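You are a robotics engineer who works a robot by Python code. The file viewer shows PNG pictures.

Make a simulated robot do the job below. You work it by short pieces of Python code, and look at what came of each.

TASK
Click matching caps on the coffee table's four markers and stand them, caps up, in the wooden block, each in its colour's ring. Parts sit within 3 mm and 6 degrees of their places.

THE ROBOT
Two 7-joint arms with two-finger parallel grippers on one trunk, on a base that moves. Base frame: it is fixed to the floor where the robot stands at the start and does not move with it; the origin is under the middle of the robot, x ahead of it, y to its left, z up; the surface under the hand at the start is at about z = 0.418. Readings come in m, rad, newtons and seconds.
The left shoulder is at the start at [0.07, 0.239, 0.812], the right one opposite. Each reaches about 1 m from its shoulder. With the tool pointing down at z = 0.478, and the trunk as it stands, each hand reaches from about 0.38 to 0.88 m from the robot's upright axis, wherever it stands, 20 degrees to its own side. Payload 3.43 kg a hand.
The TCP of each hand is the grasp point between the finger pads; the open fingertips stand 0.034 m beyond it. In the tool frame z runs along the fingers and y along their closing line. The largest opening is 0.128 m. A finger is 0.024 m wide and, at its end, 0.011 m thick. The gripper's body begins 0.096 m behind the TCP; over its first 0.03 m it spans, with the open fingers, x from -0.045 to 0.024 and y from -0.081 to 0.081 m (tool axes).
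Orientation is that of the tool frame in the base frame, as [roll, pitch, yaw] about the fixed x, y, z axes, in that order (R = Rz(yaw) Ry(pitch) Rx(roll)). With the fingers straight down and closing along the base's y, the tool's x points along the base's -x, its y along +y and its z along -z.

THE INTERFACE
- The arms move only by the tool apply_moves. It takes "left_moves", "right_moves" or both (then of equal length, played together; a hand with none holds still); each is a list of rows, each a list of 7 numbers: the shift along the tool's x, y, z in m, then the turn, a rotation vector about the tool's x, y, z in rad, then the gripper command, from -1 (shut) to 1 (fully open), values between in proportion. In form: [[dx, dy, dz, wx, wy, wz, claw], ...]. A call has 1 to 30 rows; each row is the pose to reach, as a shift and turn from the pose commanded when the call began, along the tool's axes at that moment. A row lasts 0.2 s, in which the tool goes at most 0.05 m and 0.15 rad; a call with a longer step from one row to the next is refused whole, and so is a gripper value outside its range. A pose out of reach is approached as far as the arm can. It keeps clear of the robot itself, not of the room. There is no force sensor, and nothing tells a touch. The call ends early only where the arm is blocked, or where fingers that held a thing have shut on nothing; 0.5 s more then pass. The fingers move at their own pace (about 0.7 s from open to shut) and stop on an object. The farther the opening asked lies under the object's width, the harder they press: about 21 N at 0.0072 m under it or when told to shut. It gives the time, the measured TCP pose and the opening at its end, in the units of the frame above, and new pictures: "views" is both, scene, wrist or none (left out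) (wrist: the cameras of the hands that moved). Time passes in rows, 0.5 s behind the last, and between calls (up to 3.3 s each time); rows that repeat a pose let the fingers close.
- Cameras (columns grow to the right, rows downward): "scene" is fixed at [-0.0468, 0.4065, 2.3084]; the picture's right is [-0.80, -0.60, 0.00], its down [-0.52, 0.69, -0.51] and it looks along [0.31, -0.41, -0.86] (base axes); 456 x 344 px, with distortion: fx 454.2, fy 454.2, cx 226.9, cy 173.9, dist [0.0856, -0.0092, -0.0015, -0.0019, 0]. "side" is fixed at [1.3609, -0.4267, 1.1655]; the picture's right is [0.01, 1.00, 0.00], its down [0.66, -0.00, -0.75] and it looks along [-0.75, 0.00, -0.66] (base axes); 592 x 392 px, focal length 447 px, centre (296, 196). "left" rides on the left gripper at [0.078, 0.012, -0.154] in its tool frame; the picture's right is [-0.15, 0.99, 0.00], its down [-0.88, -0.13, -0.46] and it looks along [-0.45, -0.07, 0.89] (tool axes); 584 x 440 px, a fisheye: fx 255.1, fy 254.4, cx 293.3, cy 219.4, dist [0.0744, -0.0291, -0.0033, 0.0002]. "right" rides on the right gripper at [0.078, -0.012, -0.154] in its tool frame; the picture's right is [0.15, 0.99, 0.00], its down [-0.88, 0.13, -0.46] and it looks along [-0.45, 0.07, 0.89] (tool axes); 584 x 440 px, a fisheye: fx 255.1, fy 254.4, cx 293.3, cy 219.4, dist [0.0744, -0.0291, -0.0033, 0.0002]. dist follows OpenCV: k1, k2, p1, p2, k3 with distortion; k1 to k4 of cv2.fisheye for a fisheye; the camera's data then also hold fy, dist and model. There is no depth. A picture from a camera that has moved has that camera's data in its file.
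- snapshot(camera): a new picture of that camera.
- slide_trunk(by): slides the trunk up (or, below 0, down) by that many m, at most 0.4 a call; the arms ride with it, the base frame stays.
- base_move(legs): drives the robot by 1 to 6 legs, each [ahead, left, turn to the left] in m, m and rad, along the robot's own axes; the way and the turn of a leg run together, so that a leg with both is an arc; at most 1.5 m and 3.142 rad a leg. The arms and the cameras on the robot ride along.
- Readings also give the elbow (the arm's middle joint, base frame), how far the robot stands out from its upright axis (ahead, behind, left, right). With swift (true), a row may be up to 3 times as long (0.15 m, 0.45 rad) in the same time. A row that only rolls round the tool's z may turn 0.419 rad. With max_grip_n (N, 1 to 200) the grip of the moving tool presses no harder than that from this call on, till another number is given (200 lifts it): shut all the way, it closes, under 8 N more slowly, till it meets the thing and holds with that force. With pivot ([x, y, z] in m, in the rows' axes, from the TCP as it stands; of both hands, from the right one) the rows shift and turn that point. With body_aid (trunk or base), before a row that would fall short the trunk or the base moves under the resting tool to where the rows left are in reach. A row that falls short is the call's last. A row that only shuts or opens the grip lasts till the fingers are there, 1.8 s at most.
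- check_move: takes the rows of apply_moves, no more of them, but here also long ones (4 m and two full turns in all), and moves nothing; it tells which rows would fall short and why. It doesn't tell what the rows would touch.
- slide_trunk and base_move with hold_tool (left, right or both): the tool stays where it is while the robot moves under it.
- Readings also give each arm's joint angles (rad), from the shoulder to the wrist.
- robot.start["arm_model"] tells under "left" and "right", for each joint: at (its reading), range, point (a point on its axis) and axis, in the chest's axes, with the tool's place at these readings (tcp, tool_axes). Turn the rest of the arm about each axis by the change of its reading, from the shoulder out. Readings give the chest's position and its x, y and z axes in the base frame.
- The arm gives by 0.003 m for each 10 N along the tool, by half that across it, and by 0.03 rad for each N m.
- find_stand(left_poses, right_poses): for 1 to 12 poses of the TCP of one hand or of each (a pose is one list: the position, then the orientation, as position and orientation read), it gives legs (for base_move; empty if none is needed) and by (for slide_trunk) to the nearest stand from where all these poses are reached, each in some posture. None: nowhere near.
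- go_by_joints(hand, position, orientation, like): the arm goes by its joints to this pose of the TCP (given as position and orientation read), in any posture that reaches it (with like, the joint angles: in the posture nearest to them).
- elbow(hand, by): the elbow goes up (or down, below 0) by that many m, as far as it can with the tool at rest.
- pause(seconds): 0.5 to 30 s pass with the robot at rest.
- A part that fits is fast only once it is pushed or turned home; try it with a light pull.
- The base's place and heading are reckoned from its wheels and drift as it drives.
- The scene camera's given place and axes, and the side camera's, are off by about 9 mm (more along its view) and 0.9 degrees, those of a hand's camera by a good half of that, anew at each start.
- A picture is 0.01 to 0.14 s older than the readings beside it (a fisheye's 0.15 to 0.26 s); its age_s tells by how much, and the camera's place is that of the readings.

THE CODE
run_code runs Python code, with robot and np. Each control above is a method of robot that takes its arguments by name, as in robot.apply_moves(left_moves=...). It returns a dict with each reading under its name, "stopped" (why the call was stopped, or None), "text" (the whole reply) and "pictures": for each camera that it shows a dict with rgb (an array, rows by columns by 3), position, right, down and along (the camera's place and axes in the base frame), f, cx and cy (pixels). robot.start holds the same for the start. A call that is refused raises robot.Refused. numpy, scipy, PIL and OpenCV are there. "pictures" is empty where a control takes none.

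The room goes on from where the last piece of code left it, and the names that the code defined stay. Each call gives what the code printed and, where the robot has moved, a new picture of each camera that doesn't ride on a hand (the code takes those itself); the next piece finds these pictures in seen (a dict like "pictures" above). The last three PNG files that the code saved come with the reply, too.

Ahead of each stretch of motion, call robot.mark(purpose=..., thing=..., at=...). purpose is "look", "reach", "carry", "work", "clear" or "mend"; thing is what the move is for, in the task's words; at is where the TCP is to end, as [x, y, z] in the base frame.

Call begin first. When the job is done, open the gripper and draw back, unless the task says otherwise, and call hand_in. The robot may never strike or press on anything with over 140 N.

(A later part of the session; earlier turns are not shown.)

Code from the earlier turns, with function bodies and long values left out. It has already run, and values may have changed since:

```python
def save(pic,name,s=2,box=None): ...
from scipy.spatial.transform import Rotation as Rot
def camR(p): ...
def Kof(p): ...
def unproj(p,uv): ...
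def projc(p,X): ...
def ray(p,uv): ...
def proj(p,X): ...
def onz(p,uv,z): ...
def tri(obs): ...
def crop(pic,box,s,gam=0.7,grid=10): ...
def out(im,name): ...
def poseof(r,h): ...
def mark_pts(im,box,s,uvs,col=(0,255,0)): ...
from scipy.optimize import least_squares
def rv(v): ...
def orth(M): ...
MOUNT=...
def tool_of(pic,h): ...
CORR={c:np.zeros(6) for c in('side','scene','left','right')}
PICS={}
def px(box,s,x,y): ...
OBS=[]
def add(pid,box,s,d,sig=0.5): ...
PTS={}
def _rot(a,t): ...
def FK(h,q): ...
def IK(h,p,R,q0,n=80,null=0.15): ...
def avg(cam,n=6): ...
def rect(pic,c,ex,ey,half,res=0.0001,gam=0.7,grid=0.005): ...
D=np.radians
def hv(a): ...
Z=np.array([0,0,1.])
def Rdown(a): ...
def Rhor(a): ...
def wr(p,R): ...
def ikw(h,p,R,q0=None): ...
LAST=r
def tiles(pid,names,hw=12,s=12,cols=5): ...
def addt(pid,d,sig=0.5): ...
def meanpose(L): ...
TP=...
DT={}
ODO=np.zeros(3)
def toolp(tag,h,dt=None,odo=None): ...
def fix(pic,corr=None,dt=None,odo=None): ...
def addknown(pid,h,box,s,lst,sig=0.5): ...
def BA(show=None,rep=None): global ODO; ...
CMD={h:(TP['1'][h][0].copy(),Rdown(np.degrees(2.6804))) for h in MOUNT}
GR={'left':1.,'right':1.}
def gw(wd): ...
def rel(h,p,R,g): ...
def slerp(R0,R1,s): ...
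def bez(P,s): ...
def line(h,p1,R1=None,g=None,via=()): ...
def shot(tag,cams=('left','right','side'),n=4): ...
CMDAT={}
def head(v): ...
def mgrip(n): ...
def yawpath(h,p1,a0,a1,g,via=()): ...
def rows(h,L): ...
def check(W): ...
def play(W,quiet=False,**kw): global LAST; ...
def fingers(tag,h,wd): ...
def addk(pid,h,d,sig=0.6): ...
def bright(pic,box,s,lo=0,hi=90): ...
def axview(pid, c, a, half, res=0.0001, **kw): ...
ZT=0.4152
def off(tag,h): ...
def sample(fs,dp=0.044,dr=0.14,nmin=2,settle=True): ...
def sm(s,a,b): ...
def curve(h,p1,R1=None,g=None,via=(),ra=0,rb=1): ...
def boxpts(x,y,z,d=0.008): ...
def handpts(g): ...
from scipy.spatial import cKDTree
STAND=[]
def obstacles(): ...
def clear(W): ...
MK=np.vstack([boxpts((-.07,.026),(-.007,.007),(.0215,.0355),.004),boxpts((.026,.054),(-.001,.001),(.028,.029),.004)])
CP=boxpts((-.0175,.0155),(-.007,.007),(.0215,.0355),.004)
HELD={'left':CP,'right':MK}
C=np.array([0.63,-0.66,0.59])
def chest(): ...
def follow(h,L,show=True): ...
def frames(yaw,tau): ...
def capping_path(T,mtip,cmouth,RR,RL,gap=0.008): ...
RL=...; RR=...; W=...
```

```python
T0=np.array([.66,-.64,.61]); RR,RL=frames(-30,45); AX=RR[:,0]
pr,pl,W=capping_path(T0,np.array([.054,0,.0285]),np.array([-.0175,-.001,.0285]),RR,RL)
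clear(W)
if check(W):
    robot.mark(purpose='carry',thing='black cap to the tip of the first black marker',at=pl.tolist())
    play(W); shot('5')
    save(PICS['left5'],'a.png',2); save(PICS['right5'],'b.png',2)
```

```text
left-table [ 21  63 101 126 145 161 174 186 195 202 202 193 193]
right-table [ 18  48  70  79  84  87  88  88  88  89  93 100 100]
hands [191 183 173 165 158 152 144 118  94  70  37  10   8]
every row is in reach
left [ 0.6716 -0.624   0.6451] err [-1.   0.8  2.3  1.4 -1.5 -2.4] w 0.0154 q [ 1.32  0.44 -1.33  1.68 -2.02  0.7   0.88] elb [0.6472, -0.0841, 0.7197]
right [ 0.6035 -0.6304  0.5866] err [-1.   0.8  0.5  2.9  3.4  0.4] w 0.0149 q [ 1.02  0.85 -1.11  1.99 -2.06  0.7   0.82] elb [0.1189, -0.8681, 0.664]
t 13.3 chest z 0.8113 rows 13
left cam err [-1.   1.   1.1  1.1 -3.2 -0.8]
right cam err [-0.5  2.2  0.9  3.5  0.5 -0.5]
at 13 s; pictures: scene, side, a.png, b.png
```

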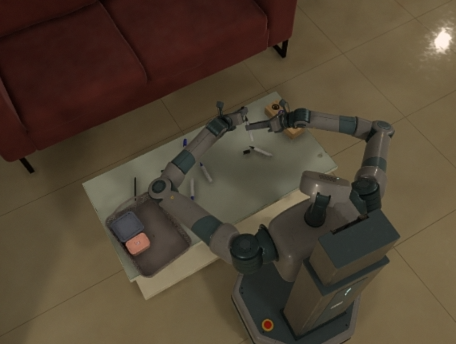

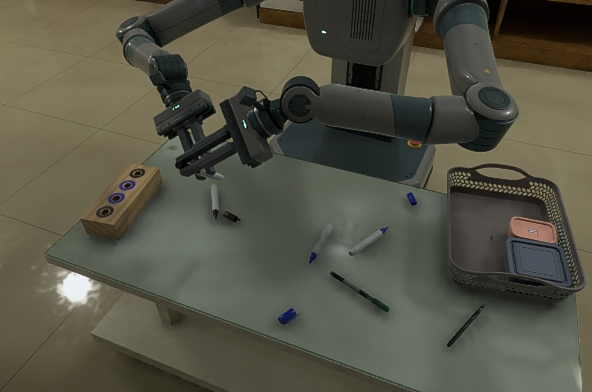

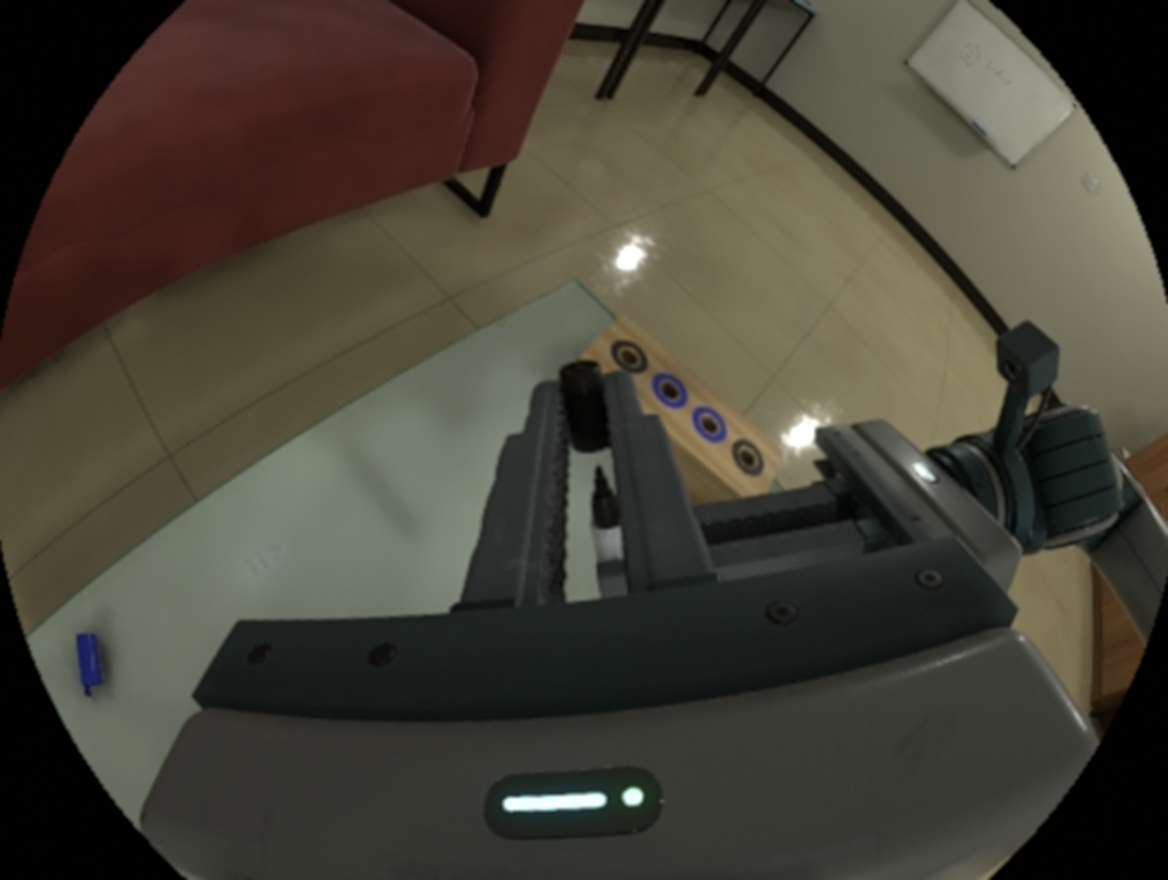

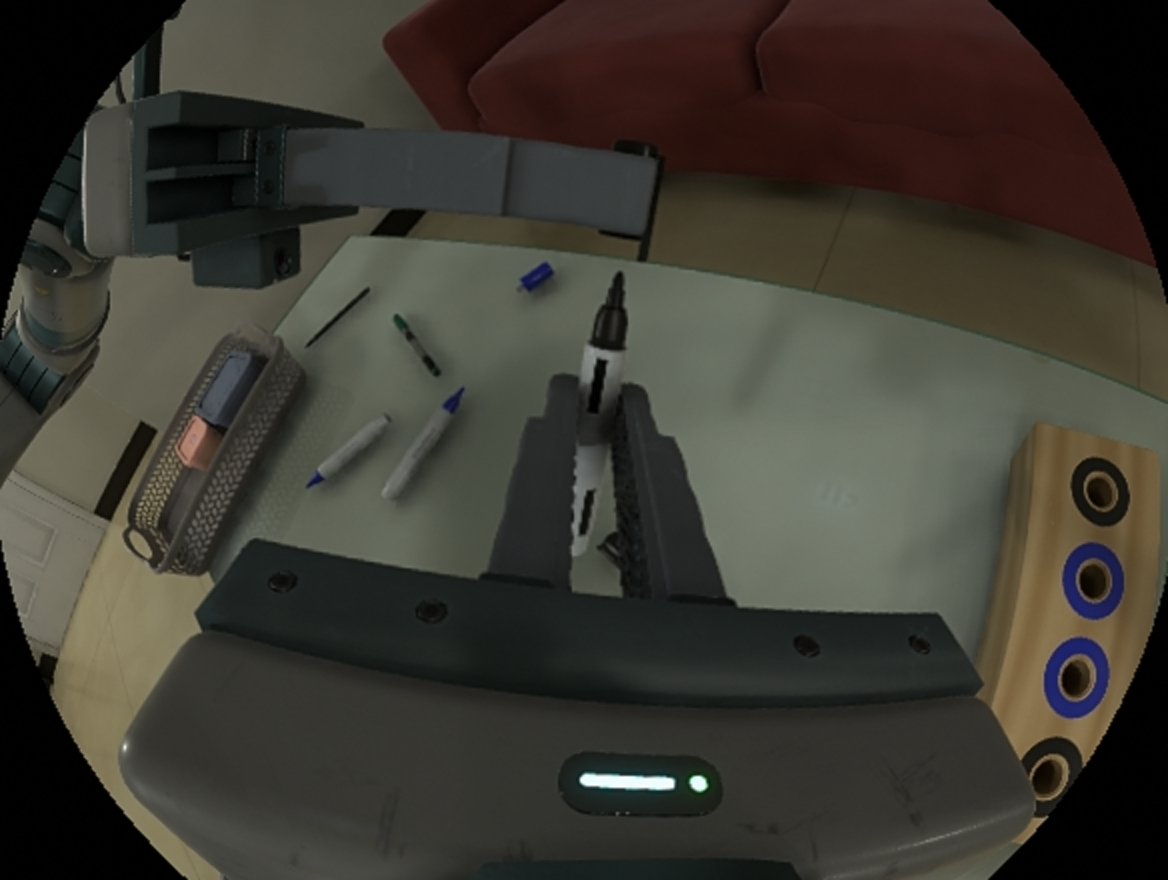

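```python
from scipy.ndimage import map_coordinates
def ringfit(pid,n,verbose=False):
    q=fix(pid); c=PTS[n].copy(); im=q['rgb'].astype(float); ch=im[...,0]*.5+im[...,1]*.5
    th=np.linspace(0,2*np.pi,90,endpoint=False); rs=np.arange(0.0145,0.0235,0.0001)
    for it in range(4):
        W=c+np.stack([np.outer(np.cos(th),rs),np.outer(np.sin(th),rs),np.zeros((90,len(rs)))],-1)
        uv=proj(q,W.reshape(-1,3)); v=map_coordinates(ch,[uv[:,1],uv[:,0]],order=1).reshape(90,-1)
        lo=v[:,:15].mean(1); hi=v[:,-15:].mean(1); con=hi-lo; ok=con>0.6*np.percentile(con,70)
        fr=np.clip((v-lo[:,None])/np.maximum(con,1)[:,None],0,1); re=rs[0]+(fr<0.5).sum(1)*0.0001
        s=least_squares(lambda x:(x[0]+x[1]*np.cos(th[ok])+x[2]*np.sin(th[ok])-re[ok])*1000,[.019,0,0],loss='cauchy',f_scale=0.4)
        c[:2]+=s.x[1:]
    if verbose: print(pid,n,'r %.4f'%s.x[0],'d',((c-PTS[n])*1000).round(1),'n',ok.sum(),'rms %.2f'%np.sqrt(np.mean(s.fun**2)))
    return proj(q,c)[0],c
def addring(pid,ns,sig=0.3):
    for n in ns:
        uv,c=ringfit(pid,n,True); OBS[:]=[o for o in OBS if not(o[0]==pid and o[1]==n)]; OBS.append((pid,n,uv,sig))
H=['h1','h2','h3','h4']
addring('left5',H); addring('right5',H[1:]); addring('right0',H); addring('side0',H); addring('left1',H[:2])
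def joinview(tag,name='a.png'):
    p,R=toolp(tag,'right'); c=p+R@np.array([.054,0,.0285]); T=[]
    for h in('right','left'):
        im,e=axview(h+tag,c,R[:,0],(0.025,0.05),0.0001,gam=0.5); T.append(im); print(h,'picture right in right-tool axes',e@R)
    out(np.hstack(T),name)
joinview('5')
out(np.vstack([tiles('right5',['cu2','u1t','u2t','gp'],hw=15,s=10,cols=4),tiles('left5',['cu2'],hw=15,s=10,cols=4)]),'b.png')
```

```text
left5 h1 r 0.0192 d [-1.2 -4.8  0. ] n 90 rms 0.18
left5 h2 r 0.0192 d [-0.5 -4.6  0. ] n 90 rms 0.14
left5 h3 r 0.0191 d [-0.5 -4.3  0. ] n 84 rms 0.16
left5 h4 r 0.0190 d [-0.1 -4.2  0. ] n 82 rms 0.15
right5 h2 r 0.0196 d [ 3.4 -0.4  0. ] n 90 rms 0.11
right5 h3 r 0.0196 d [ 3.7 -0.4  0. ] n 90 rms 0.11
right5 h4 r 0.0196 d [ 4.4 -0.7  0. ] n 90 rms 0.13
right0 h1 r 0.0192 d [ 0.9 -0.5  0. ] n 90 rms 0.22
right0 h2 r 0.0192 d [ 0.8 -0.4  0. ] n 90 rms 0.16
right0 h3 r 0.0190 d [ 0.5 -0.2  0. ] n 90 rms 0.20
right0 h4 r 0.0189 d [ 0.4 -0.3  0. ] n 90 rms 0.21
side0 h1 r 0.0190 d [-1.1 -0.6  0. ] n 90 rms 0.31
side0 h2 r 0.0191 d [-0.4 -0.5  0. ] n 90 rms 0.30
side0 h3 r 0.0190 d [-0.2 -0.2  0. ] n 90 rms 0.33
side0 h4 r 0.0191 d [-0. -0.  0.] n 90 rms 0.33
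left1 h1 r 0.0189 d [0.2 0.1 0. ] n 90 rms 0.13
left1 h2 r 0.0188 d [0.  0.5 0. ] n 64 rms 0.18
right picture right in right-tool axes [-0.      0.9968 -0.0795]
left picture right in right-tool axes [ 0.      0.0653 -0.9979]
at 13 s; pictures: a.png, b.png
```

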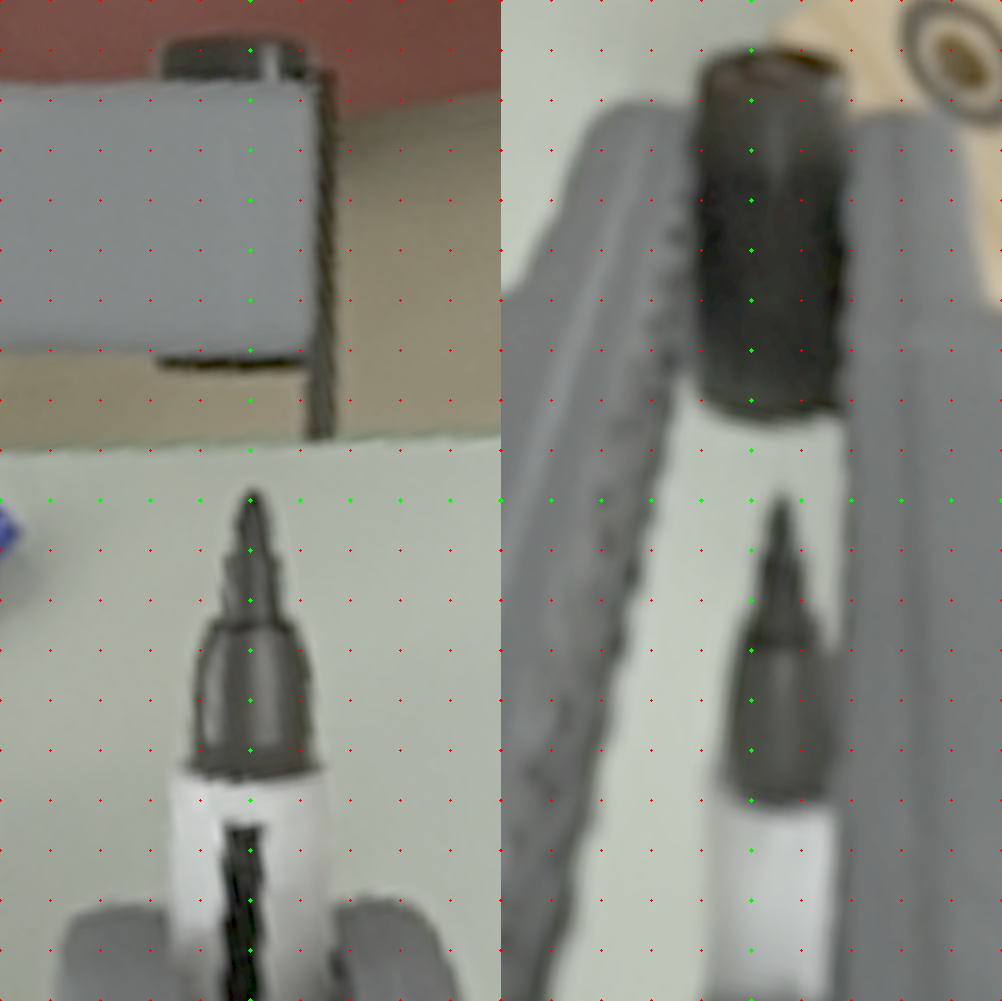

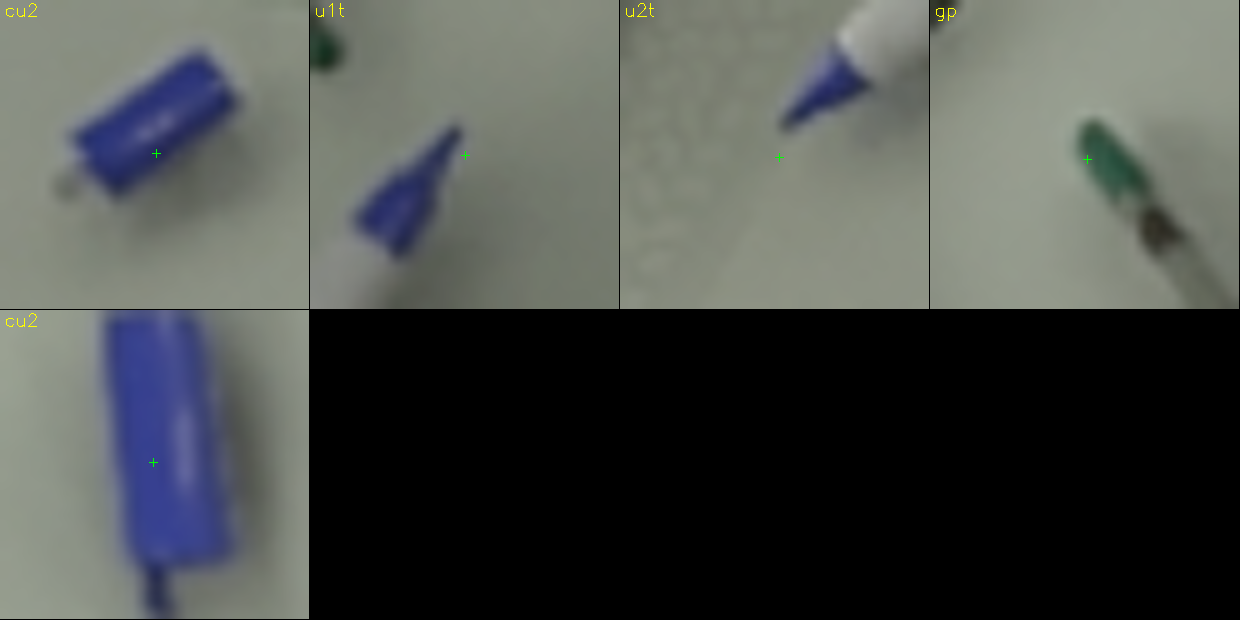

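```python
OBS[:]=[o for o in OBS if o[0] not in('left5','right5')]
shot('5b')
addring('left5b',H); addring('right5b',H[1:])
joinview('5b')
out(np.vstack([tiles('right5b',['cu2','u1t','u2t','gp'],hw=15,s=10,cols=4),tiles('left5b',['cu2'],hw=15,s=10,cols=4)]),'b.png')
```

```text
left cam err [-1.   1.   1.1  1.1 -3.2 -0.8]
right cam err [-0.5  2.2  0.9  3.5  0.5 -0.5]
left5b h1 r 0.0192 d [-1.2 -4.8  0. ] n 90 rms 0.18
left5b h2 r 0.0192 d [-0.5 -4.6  0. ] n 90 rms 0.14
left5b h3 r 0.0191 d [-0.5 -4.3  0. ] n 86 rms 0.17
left5b h4 r 0.0190 d [-0.1 -4.2  0. ] n 82 rms 0.14
right5b h2 r 0.0196 d [ 3.4 -0.4  0. ] n 90 rms 0.11
right5b h3 r 0.0196 d [ 3.7 -0.4  0. ] n 90 rms 0.11
right5b h4 r 0.0196 d [ 4.4 -0.7  0. ] n 90 rms 0.13
right picture right in right-tool axes [-0.      0.9968 -0.0795]
left picture right in right-tool axes [ 0.      0.0653 -0.9979]
at 13 s; pictures: a.png, b.png
```

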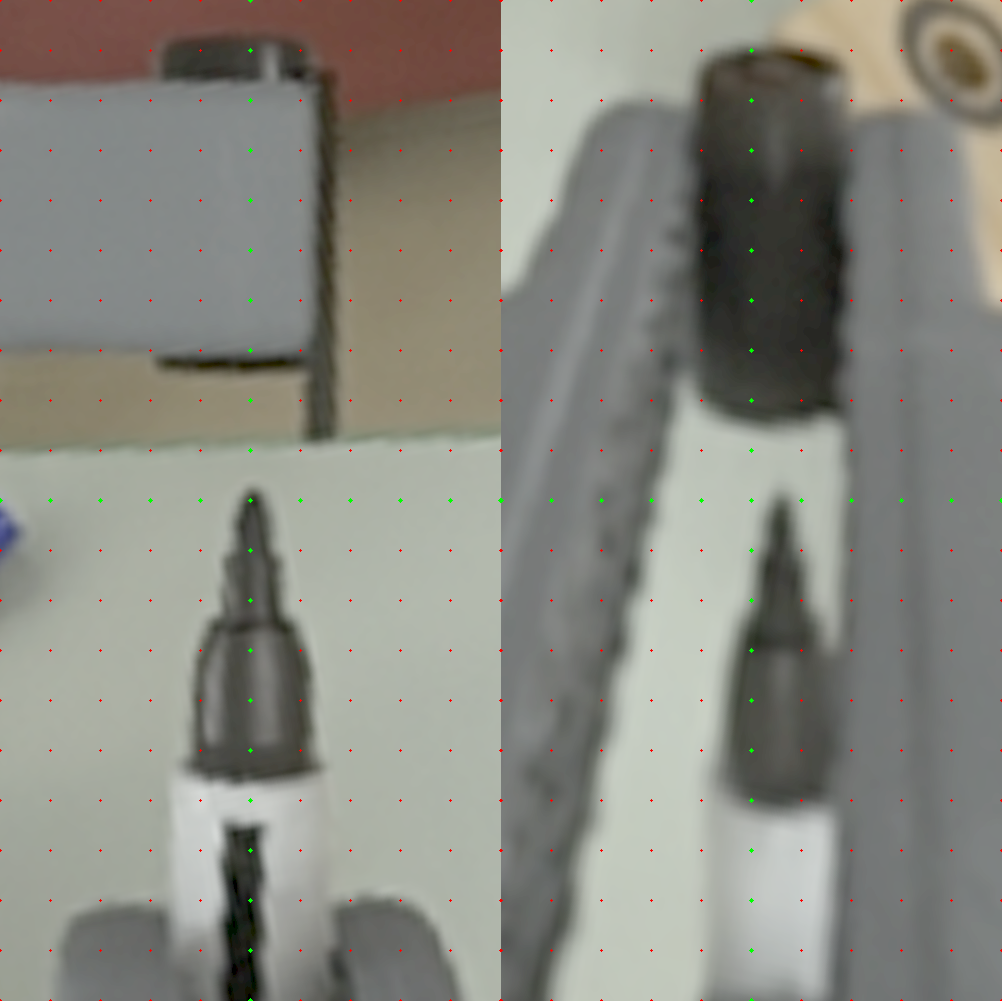

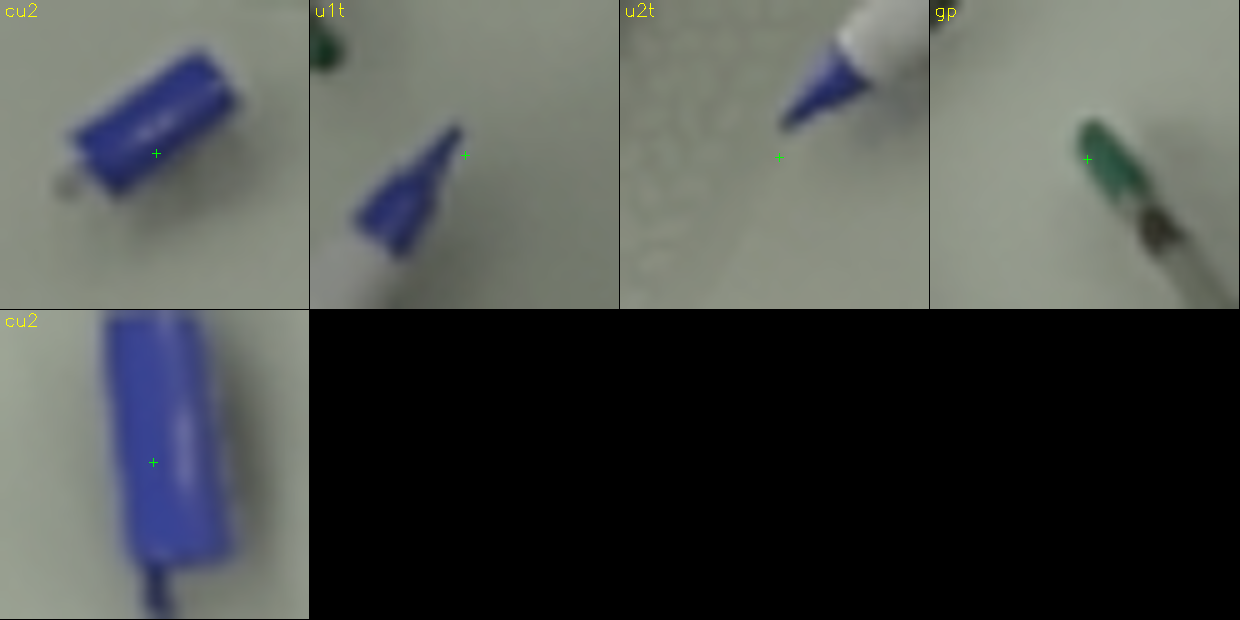

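```python
addt('right5b',dict(cu2=(157,124),u1t=(461,123),u2t=(780,131),gp=(1087,122)),0.5)
def pnp(pid):
    q=fix(pid); o=[a for a in OBS if a[0]==pid]; W=np.array([PTS[a[1]] for a in o]); uv=np.array([a[2] for a in o]); k=(q['tag'],q['cam'])
    s=least_squares(lambda x:np.r_[(proj(fix(pid,dt={k:x}),W)-uv).ravel()/.4,x[:3]/.01,x[3:]/.03],np.zeros(6),x_scale=.003)
    R=TP[k[0]][k[1]][1]; print(pid,'world',(s.x*1000).round(1),'tool',(s.x[:3]@R*1000).round(1),(s.x[3:]@R*1000).round(1),'sd',(np.sqrt(np.diag(np.linalg.inv(s.jac.T@s.jac)))*1000).round(1),'rms',np.sqrt(np.mean(s.fun**2))*.4)
    return s.x
pnp('right5b'); pnp('left5b')
out(tiles('left5b',['cu2'],hw=25,s=10,cols=1),'b.png')
import copy
KEEP=copy.deepcopy((CORR,PTS,DT,ODO))
BA()
```

```text
right5b world [-3.3 -0.1 -1.8 -1.2  7.4  3.1] tool [-3.3  0.7 -1.7] [-1.2 -8.   0.2] sd [0.6 1.  0.8 2.9 4.3 1.4] rms 0.23408209115209522
left5b world [-0.1  1.8 -0.6  3.4 -3.1 -3. ] tool [-1.1 -0.9 -1.3] [ 1.  -3.   4.5] sd [ 5.8  5.4  5.9 21.9 15.3 16. ] rms 0.053533996353874486
side [-0.0022  0.0036  0.0013 -0.0049 -0.0039  0.0029] +- [0.0027 0.0033 0.0017 0.0032 0.0024 0.0015]
left [-0.0016 -0.0003  0.0028  0.0055  0.0105  0.0089] +- [0.0004 0.0005 0.0006 0.0019 0.0014 0.0014]
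right [-0.0026 -0.0024 -0.0008 -0.0006 -0.0009 -0.006 ] +- [0.0003 0.0004 0.0005 0.0018 0.0012 0.0014]
odo [-0.0006 -0.     -0.0008]
b1 [ 0.4676 -0.7757  0.4648] +- [0.0006 0.0007 0.0013]
b1d [ 0.468  -0.7765  0.4159] +- [0.0005 0.0005 0.001 ]
b4 [ 0.4464 -0.8553  0.4664] +- [0.0009 0.0014 0.0015]
ck1 [ 0.6032 -0.5853  0.424 ] +- [0.0005 0.0005 0.0007]
ck2 [ 0.6926 -0.5605  0.4243] +- [0.0006 0.0006 0.001 ]
cu1 [ 0.5465 -0.1451  0.4248] +- [0.001  0.0011 0.0012]
cu2 [ 0.8765 -0.4479  0.4243] +- [0.0009 0.0009 0.001 ]
gp [ 0.8653 -0.2525  0.4249] +- [0.0011 0.001  0.0012]
h1 [ 0.4889 -0.8254  0.4659] +- [0.0006 0.0007 0.0009]
h2 [ 0.5353 -0.8376  0.4661] +- [0.0005 0.0007 0.0009]
h3 [ 0.5818 -0.8499  0.4663] +- [0.0006 0.0007 0.0009]
h4 [ 0.6282 -0.8621  0.4666] +- [0.0006 0.0007 0.0009]
k1r [ 0.3222 -0.6219  0.4259] +- [0.0006 0.0006 0.001 ]
k1t [ 0.399  -0.7194  0.4237] +- [0.0006 0.0006 0.0011]
k2t [ 0.6122 -0.6182  0.4241] +- [0.0005 0.0005 0.0008]
stain [ 0.3102 -0.7816  0.4161] +- [0.0007 0.0006 0.0011]
u1r [ 0.6355 -0.3509  0.4249] +- [0.0008 0.0008 0.001 ]
u1t [ 0.7488 -0.4029  0.4249] +- [0.0009 0.0008 0.001 ]
u2r [ 0.7215 -0.3131  0.4251] +- [0.001  0.001  0.0012]
u2t [ 0.6414 -0.2182  0.4247] +- [0.0009 0.0009 0.001 ]
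left0 rms 0.36 [ 0.1  0.  -0.1 -0.  -0.3  0.2] [('K', [-0.9, 0.1]), ('K', [-1.1, -0.2])]
left1 rms 0.30 [ 0.   0.9  0.8  1.9 -0.2 -0.2] []
left2 rms 0.32 [-0.1 -0.6 -0.1 -0.4  0.1  0.3] []
left4 rms 0.31 [-0.1  0.   0.4  0.1 -0.1 -0.2] []
left5b rms 0.08 [ 0.2  0.3 -0.3  0.6 -0.5 -0. ] []
right0 rms 0.19 [-0.1 -0.  -0.2 -0.2  0.5  0.2] []
right1 rms 0.24 [ 0.2  0.8  0.3  1.3 -0.4  1.2] []
right2 rms 0.40 [ 1.5 -0.7  0.   0.3 -1.5 -0.9] [('K', [1.0, 0.4]), ('K', [-1.1, -0.1])]
right4 rms 0.28 [-0.1 -0.5  0.1 -0.2 -0.1 -0.3] []
right5b rms 0.20 [-2.2 -0.  -0.7 -0.6  1.8  0.3] []
scene0 rms 0.25 [] []
side0 rms 0.24 [] []
at 13 s; pictures: b.png
```

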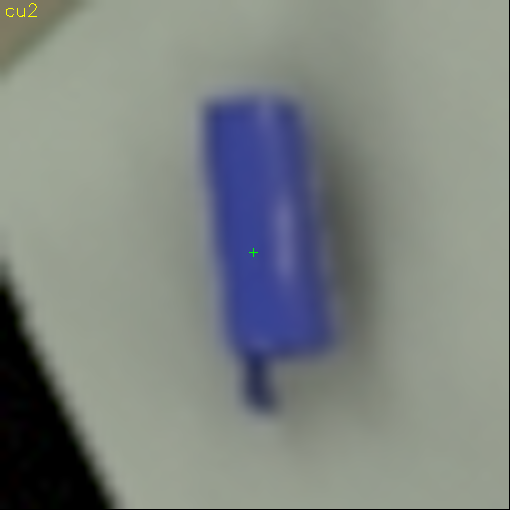

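```python
def slow(h,p1,n=3,R1=None,g=None,hold=1):
    p0,R0=CMD[h]; R1=R0 if R1 is None else R1; g=GR[h] if g is None else g
    ss=list(np.sin(np.linspace(0,1,n+1)[1:]*np.pi/2))+[1]*hold
    return [(p0+(p1-p0)*s,slerp(R0,R1,s),g) for s in ss]
robot.mark(purpose='work',thing='click the black cap on the first black marker',at=(CMD['left'][0]-AX*0.04).tolist())
play({'left':slow('left',CMD['left'][0]+RR@np.array([-0.006,0.0018,-0.0008]),n=2)})
shot('6'); joinview('6')
addring('left6',H); addring('right6',H[1:])
out(np.vstack([tiles('right6',['cu2','u1t','u2t','gp'],hw=20,s=8,cols=4),tiles('left6',['cu2'],hw=20,s=8,cols=4)]),'b.png')
```

```text
left [ 0.6675 -0.6237  0.6385] err [-0.9  0.8  0.5  6.7 -2.3  1.5] w 0.0154 q [ 1.31  0.44 -1.33  1.69 -2.04  0.7   0.9 ] elb [0.6453, -0.0842, 0.7145]
right [ 0.6034 -0.6302  0.5865] err [-1.1  1.   0.4  2.9  3.4  0.4] w 0.0149 q [ 1.02  0.85 -1.11  1.99 -2.06  0.7   0.82] elb [0.1189, -0.8681, 0.664]
t 14.0 chest z 0.8113 rows 3
left cam err [-1.3  1.8  2.1  1.7 -3.4 -0.7]
right cam err [-0.6  2.3  0.8  3.7  1.6 -0.6]
right picture right in right-tool axes [-0.      0.9968 -0.0799]
left picture right in right-tool axes [-0.      0.0741 -0.9972]
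left6 h1 r 0.0191 d [ 0.  -0.8  0. ] n 90 rms 0.18
left6 h2 r 0.0190 d [ 0.2 -0.6  0. ] n 90 rms 0.19
left6 h3 r 0.0189 d [ 0.2 -0.1  0. ] n 81 rms 0.17
left6 h4 r 0.0189 d [0.  0.2 0. ] n 90 rms 0.12
right6 h2 r 0.0194 d [1.4 1.1 0. ] n 90 rms 0.12
right6 h3 r 0.0194 d [1.4 1.4 0. ] n 90 rms 0.12
right6 h4 r 0.0193 d [1.4 1.6 0. ] n 90 rms 0.14
at 14 s; pictures: scene, side, a.png, b.png
```

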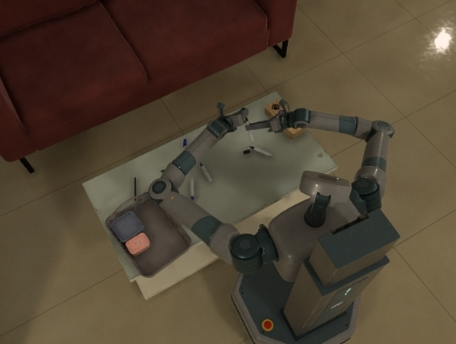

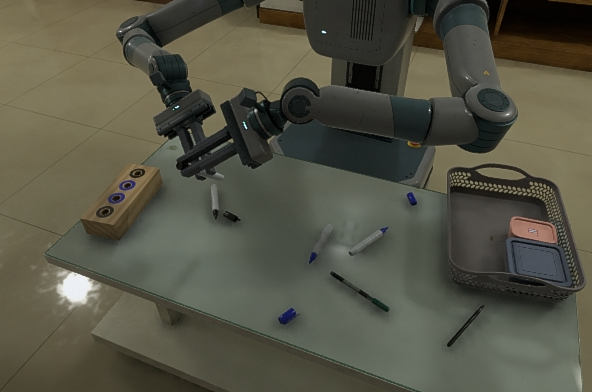

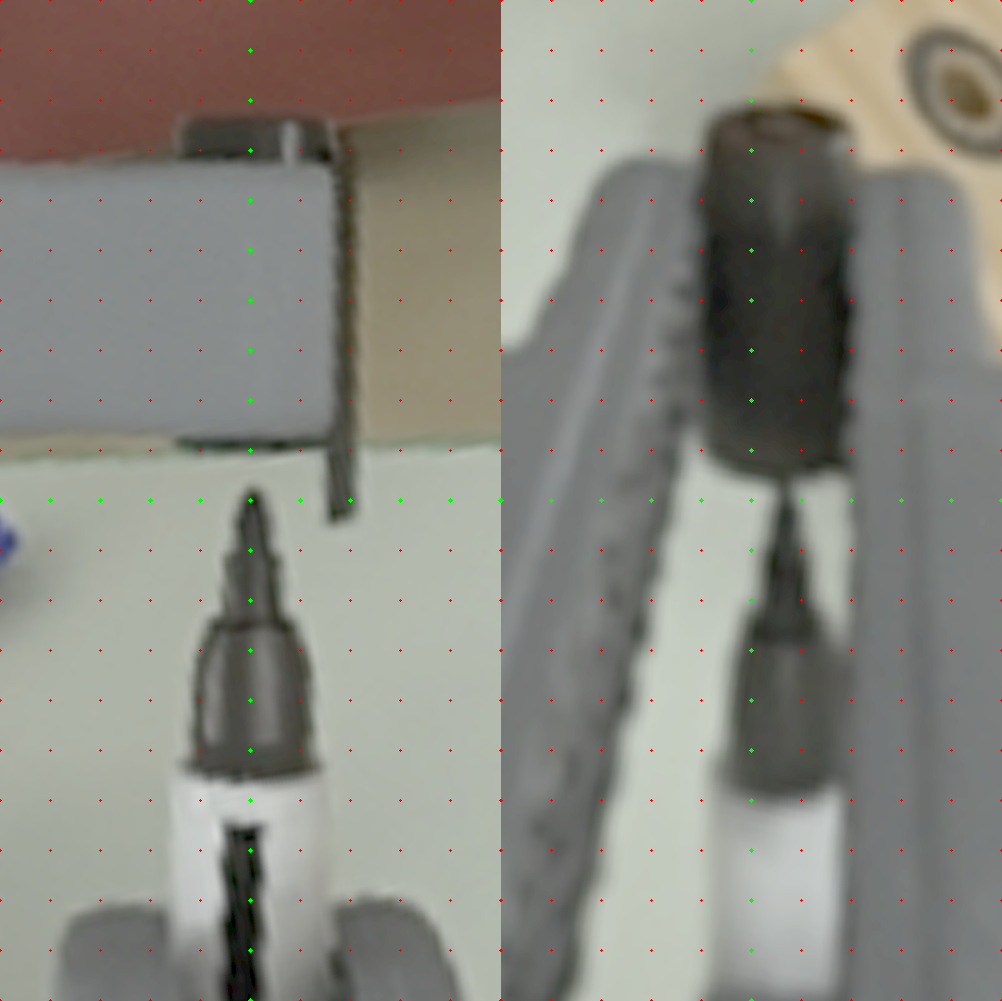

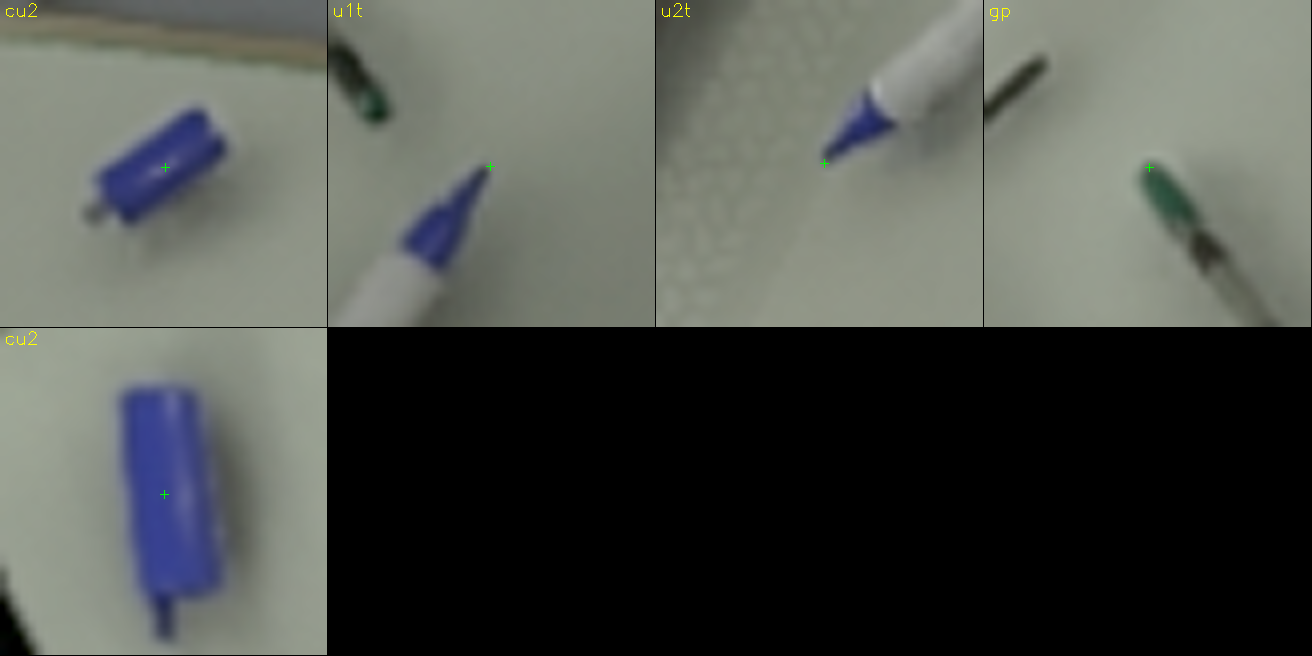

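```python
addt('right6',dict(cu2=(162,166),u1t=(488,164),u2t=(825,160),gp=(1149,163)),0.5); addt('left6',dict(cu2=(171,492-328)),0.5)
OBS[:]=[o for o in OBS if o[0] not in('left5b','right5b')]
P6=CMD['left'][0]+RR@np.array([0,0,-0.0006])
play({'left':[(P6-AX*d,RL,-1.) for d in(.004,.010,.016,.021,.025,.028,.0305,.0325,.033,.033)]})
shot('7'); joinview('7')
```

```text
left [ 0.6477 -0.6123  0.6165] err [-0.   0.8  1.5  3.4 -3.8  3.4] w 0.0154 q [ 1.25  0.46 -1.32  1.76 -2.14  0.71  0.96] elb [0.641, -0.0702, 0.6948]
right [ 0.6031 -0.6308  0.5855] err [-1.4  0.4 -0.6  3.7  7.6  3. ] w 0.0149 q [ 1.02  0.85 -1.11  1.99 -2.06  0.7   0.82] elb [0.1189, -0.8681, 0.664]
t 16.1 chest z 0.8113 rows 10
left cam err [ 0.2  0.3  1.5 -1.  -3.3  1. ]
right cam err [-2.   1.4  1.2  5.7  4.7  2. ]
right picture right in right-tool axes [ 0.      0.9968 -0.0799]
left picture right in right-tool axes [-0.      0.0704 -0.9975]
at 16 s; pictures: scene, side, a.png
```

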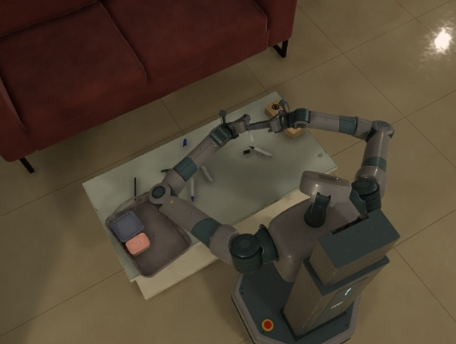

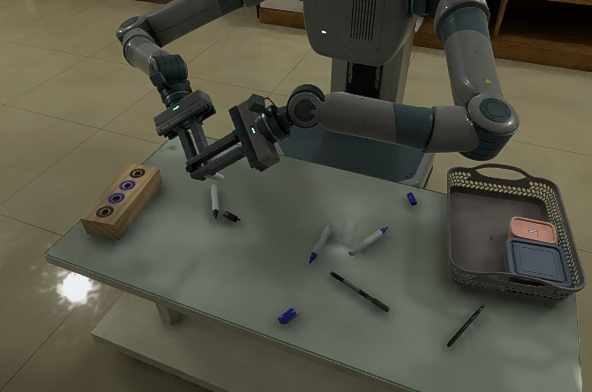

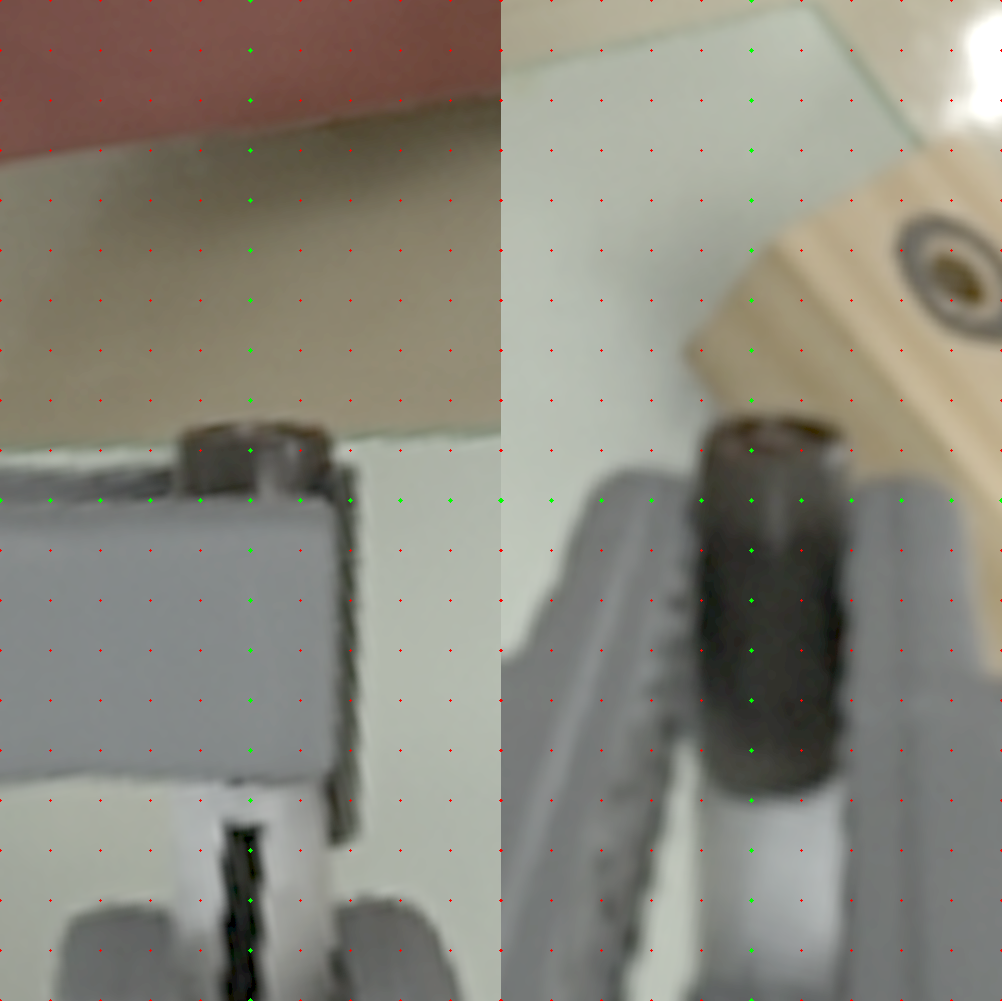

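```python
play({'left':[(P6-AX*d,RL,-1.) for d in(.035,.037,.038,.038)]})
shot('8'); joinview('8')
```

```text
left [ 0.6464 -0.6113  0.6158] err [ 1.7  0.   4.3 -1.4 -2.2  4.5] w 0.0154 q [ 1.25  0.47 -1.32  1.78 -2.16  0.71  0.98] elb [0.6402, -0.0692, 0.6918]
right [ 0.6013 -0.6294  0.583 ] err [-3.2  1.8 -3.1  1.6 11.1  7.5] w 0.0149 q [ 1.02  0.85 -1.11  1.99 -2.06  0.7   0.82] elb [0.1185, -0.8668, 0.6594]
t 16.9 chest z 0.8113 rows 4
left cam err [ 1.7  0.2  3.2 -5.  -3.6  6.4]
right cam err [-2.3  2.  -1.8  0.8  8.6  5.5]
right picture right in right-tool axes [ 0.      0.9968 -0.0799]
left picture right in right-tool axes [ 0.      0.0779 -0.997 ]
at 17 s; pictures: scene, side, a.png
```

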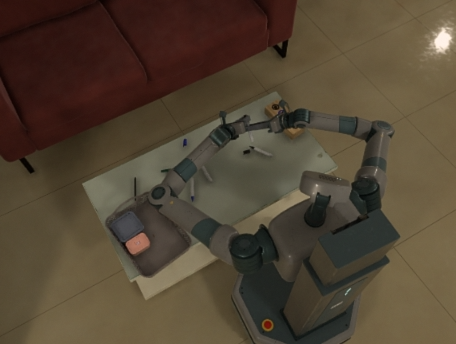

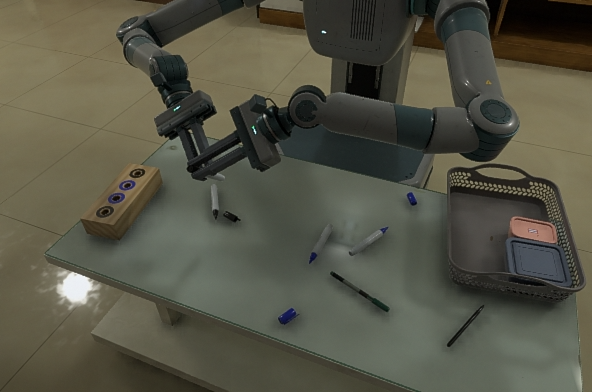

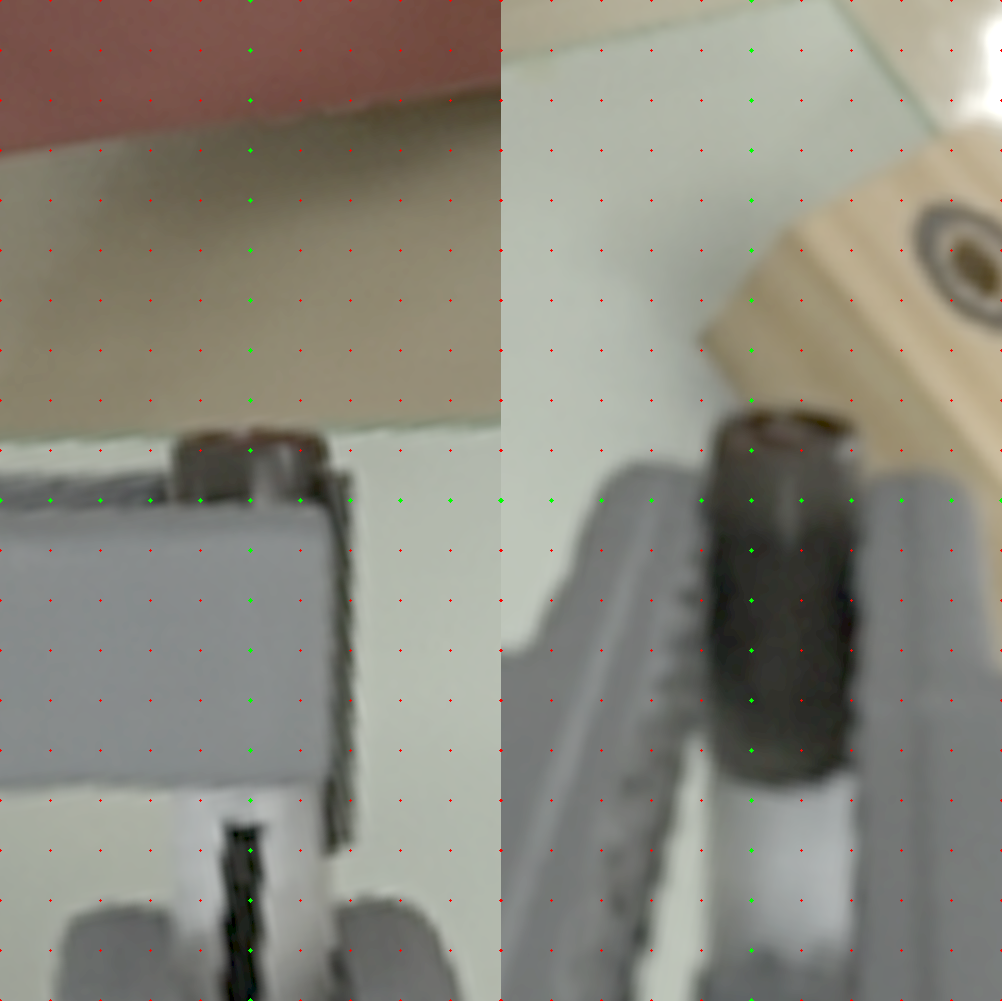

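```python
play({'left':[(P6-AX*d,RL,-1.) for d in(.034,.0306,.0306,.0306)]})
shot('9'); joinview('9')
for t in '6789': print(t,[round(float((TP[t][h][0]-CMDAT[t][h][0])@AX)*1000,1) for h in MOUNT],[round(float(Rot.from_matrix(CMDAT[t][h][1].T@TP[t][h][1]).as_rotvec()[1])*1000,1) for h in MOUNT], ringfit('right'+t,'h3')[0])
```

```text
left [ 0.648  -0.613   0.6177] err [-1.2  0.9  1.   4.3 -0.9 -1.3] w 0.0154 q [ 1.26  0.46 -1.32  1.76 -2.13  0.71  0.96] elb [0.6401, -0.0728, 0.6934]
right [ 0.6045 -0.63    0.5866] err [-0.   1.2  0.5  2.2  5.   1. ] w 0.0149 q [ 1.02  0.85 -1.11  1.99 -2.06  0.7   0.82] elb [0.1185, -0.8668, 0.6594]
t 17.8 chest z 0.8113 rows 4
left cam err [-0.5  1.3  1.   2.4 -2.2 -0.7]
right cam err [-0.7  0.7  0.   3.5  3.2 -1. ]
right picture right in right-tool axes [-0.      0.9968 -0.0799]
left picture right in right-tool axes [ 0.     0.077 -0.997]
6 [-0.2, -0.7] [-2.1, -1.8] [545.7212 290.7577]
7 [0.9, -1.1] [1.5, -6.2] [546.4362 289.7141]
8 [3.7, -4.1] [6.3, -11.6] [547.2952 289.4652]
9 [-0.2, -0.4] [-2.6, -3.3] [545.6872 291.1971]
at 18 s; pictures: scene, side, a.png
```

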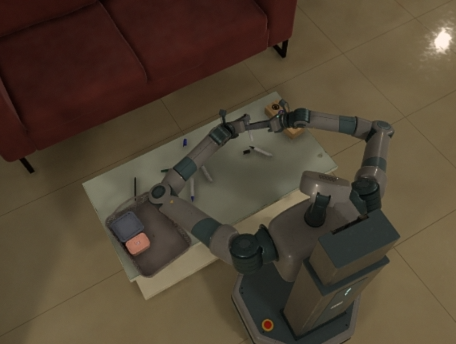

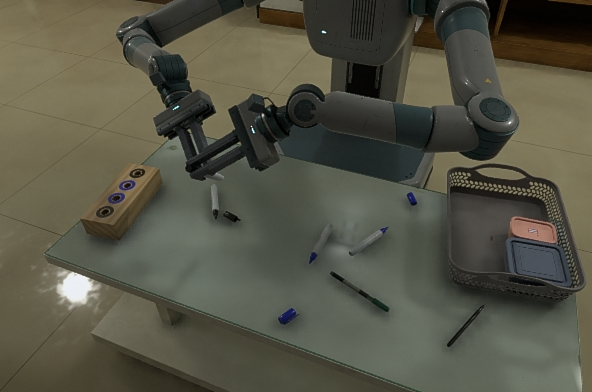

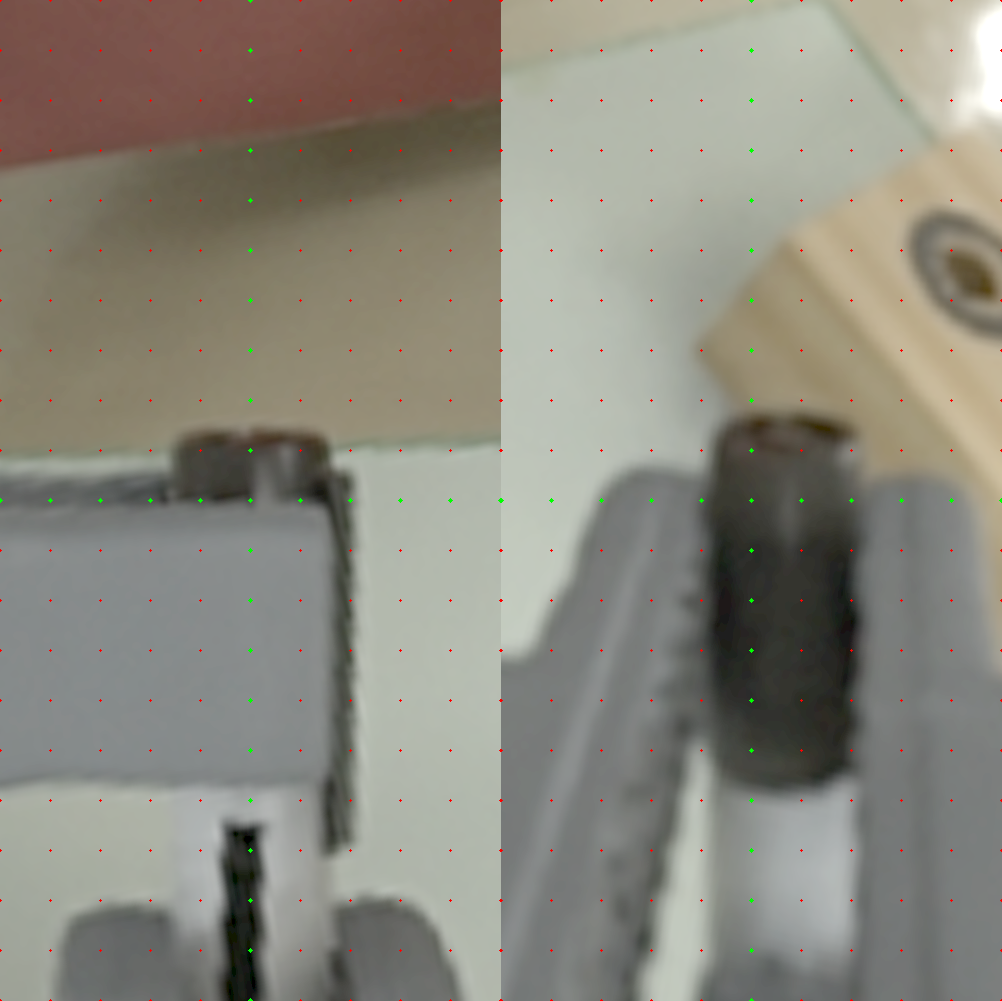

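```python
play({'left':[(P6-AX*d,RL,-1.) for d in(.029,.029,.029)]})
shot('10'); joinview('10')
for t in ['9','10']: print(t,[round(float((TP[t][h][0]-CMDAT[t][h][0])@AX)*1000,1) for h in MOUNT],[round(float(Rot.from_matrix(CMDAT[t][h][1].T@TP[t][h][1]).as_rotvec()[1])*1000,1) for h in MOUNT], ringfit('right'+t,'h3')[0])
BA(show=H+['cu2','u1t','u1r','stain','b1d'],rep=['left6','right6','right2'])
```

```text
left [ 0.6483 -0.6132  0.6187] err [-1.9  1.3  0.9  6.5  0.2 -1.9] w 0.0154 q [ 1.26  0.46 -1.32  1.75 -2.12  0.71  0.95] elb [0.6417, -0.0759, 0.6989]
right [ 0.604  -0.631   0.5862] err [-0.5  0.2  0.1  3.4  4.2 -2.6] w 0.0149 q [ 1.02  0.85 -1.11  1.99 -2.07  0.7   0.82] elb [0.1185, -0.8668, 0.6594]
t 18.5 chest z 0.8113 rows 3
left cam err [-1.6  0.7  1.8  3.3  0.2 -2.2]
right cam err [-0.4 -0.1  1.5  5.1  1.5 -3.4]
right picture right in right-tool axes [ 0.      0.9968 -0.0799]
left picture right in right-tool axes [-0.      0.0765 -0.9971]
9 [-0.2, -0.4] [-2.6, -3.3] [545.6872 291.1971]
10 [-0.5, 0.3] [-4.9, -0.7] [545.0943 291.2662]
side [-0.0024  0.0047  0.0017 -0.004  -0.0037  0.0022] +- [0.0027 0.0033 0.0017 0.0032 0.0024 0.0015]
left [-0.0017 -0.0003  0.003   0.0057  0.0108  0.0089] +- [0.0004 0.0004 0.0006 0.0019 0.0014 0.0013]
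right [-0.0027 -0.0022 -0.0009  0.0005 -0.0003 -0.006 ] +- [0.0003 0.0004 0.0005 0.0017 0.0012 0.0014]
odo [-0.0007 -0.0002 -0.0004]
b1d [ 0.4681 -0.7765  0.4157] +- [0.0005 0.0005 0.001 ]
cu2 [ 0.8762 -0.4479  0.4239] +- [0.0008 0.0008 0.001 ]
h1 [ 0.489  -0.8254  0.4655] +- [0.0005 0.0007 0.0009]
h2 [ 0.5354 -0.8374  0.4657] +- [0.0005 0.0007 0.0009]
h3 [ 0.582  -0.8497  0.4658] +- [0.0005 0.0007 0.0009]
h4 [ 0.6284 -0.8618  0.466 ] +- [0.0006 0.0007 0.0009]
stain [ 0.3101 -0.7816  0.416 ] +- [0.0007 0.0006 0.0011]
u1r [ 0.6353 -0.3507  0.4247] +- [0.0008 0.0008 0.001 ]
u1t [ 0.7486 -0.4028  0.4243] +- [0.0009 0.0008 0.001 ]
left6 rms 0.13 [ 0.1  0.6 -0.   1.  -0.5 -0.2] []
right2 rms 0.41 [ 1.4 -0.6 -0.1  0.4 -1.3 -0.9] [('K', [1.1, 0.5]), ('K', [-1.1, -0.1])]
right6 rms 0.16 [-1.1 -0.5 -0.  -0.7  1.1  0. ] []
at 19 s; pictures: scene, side, a.png
```

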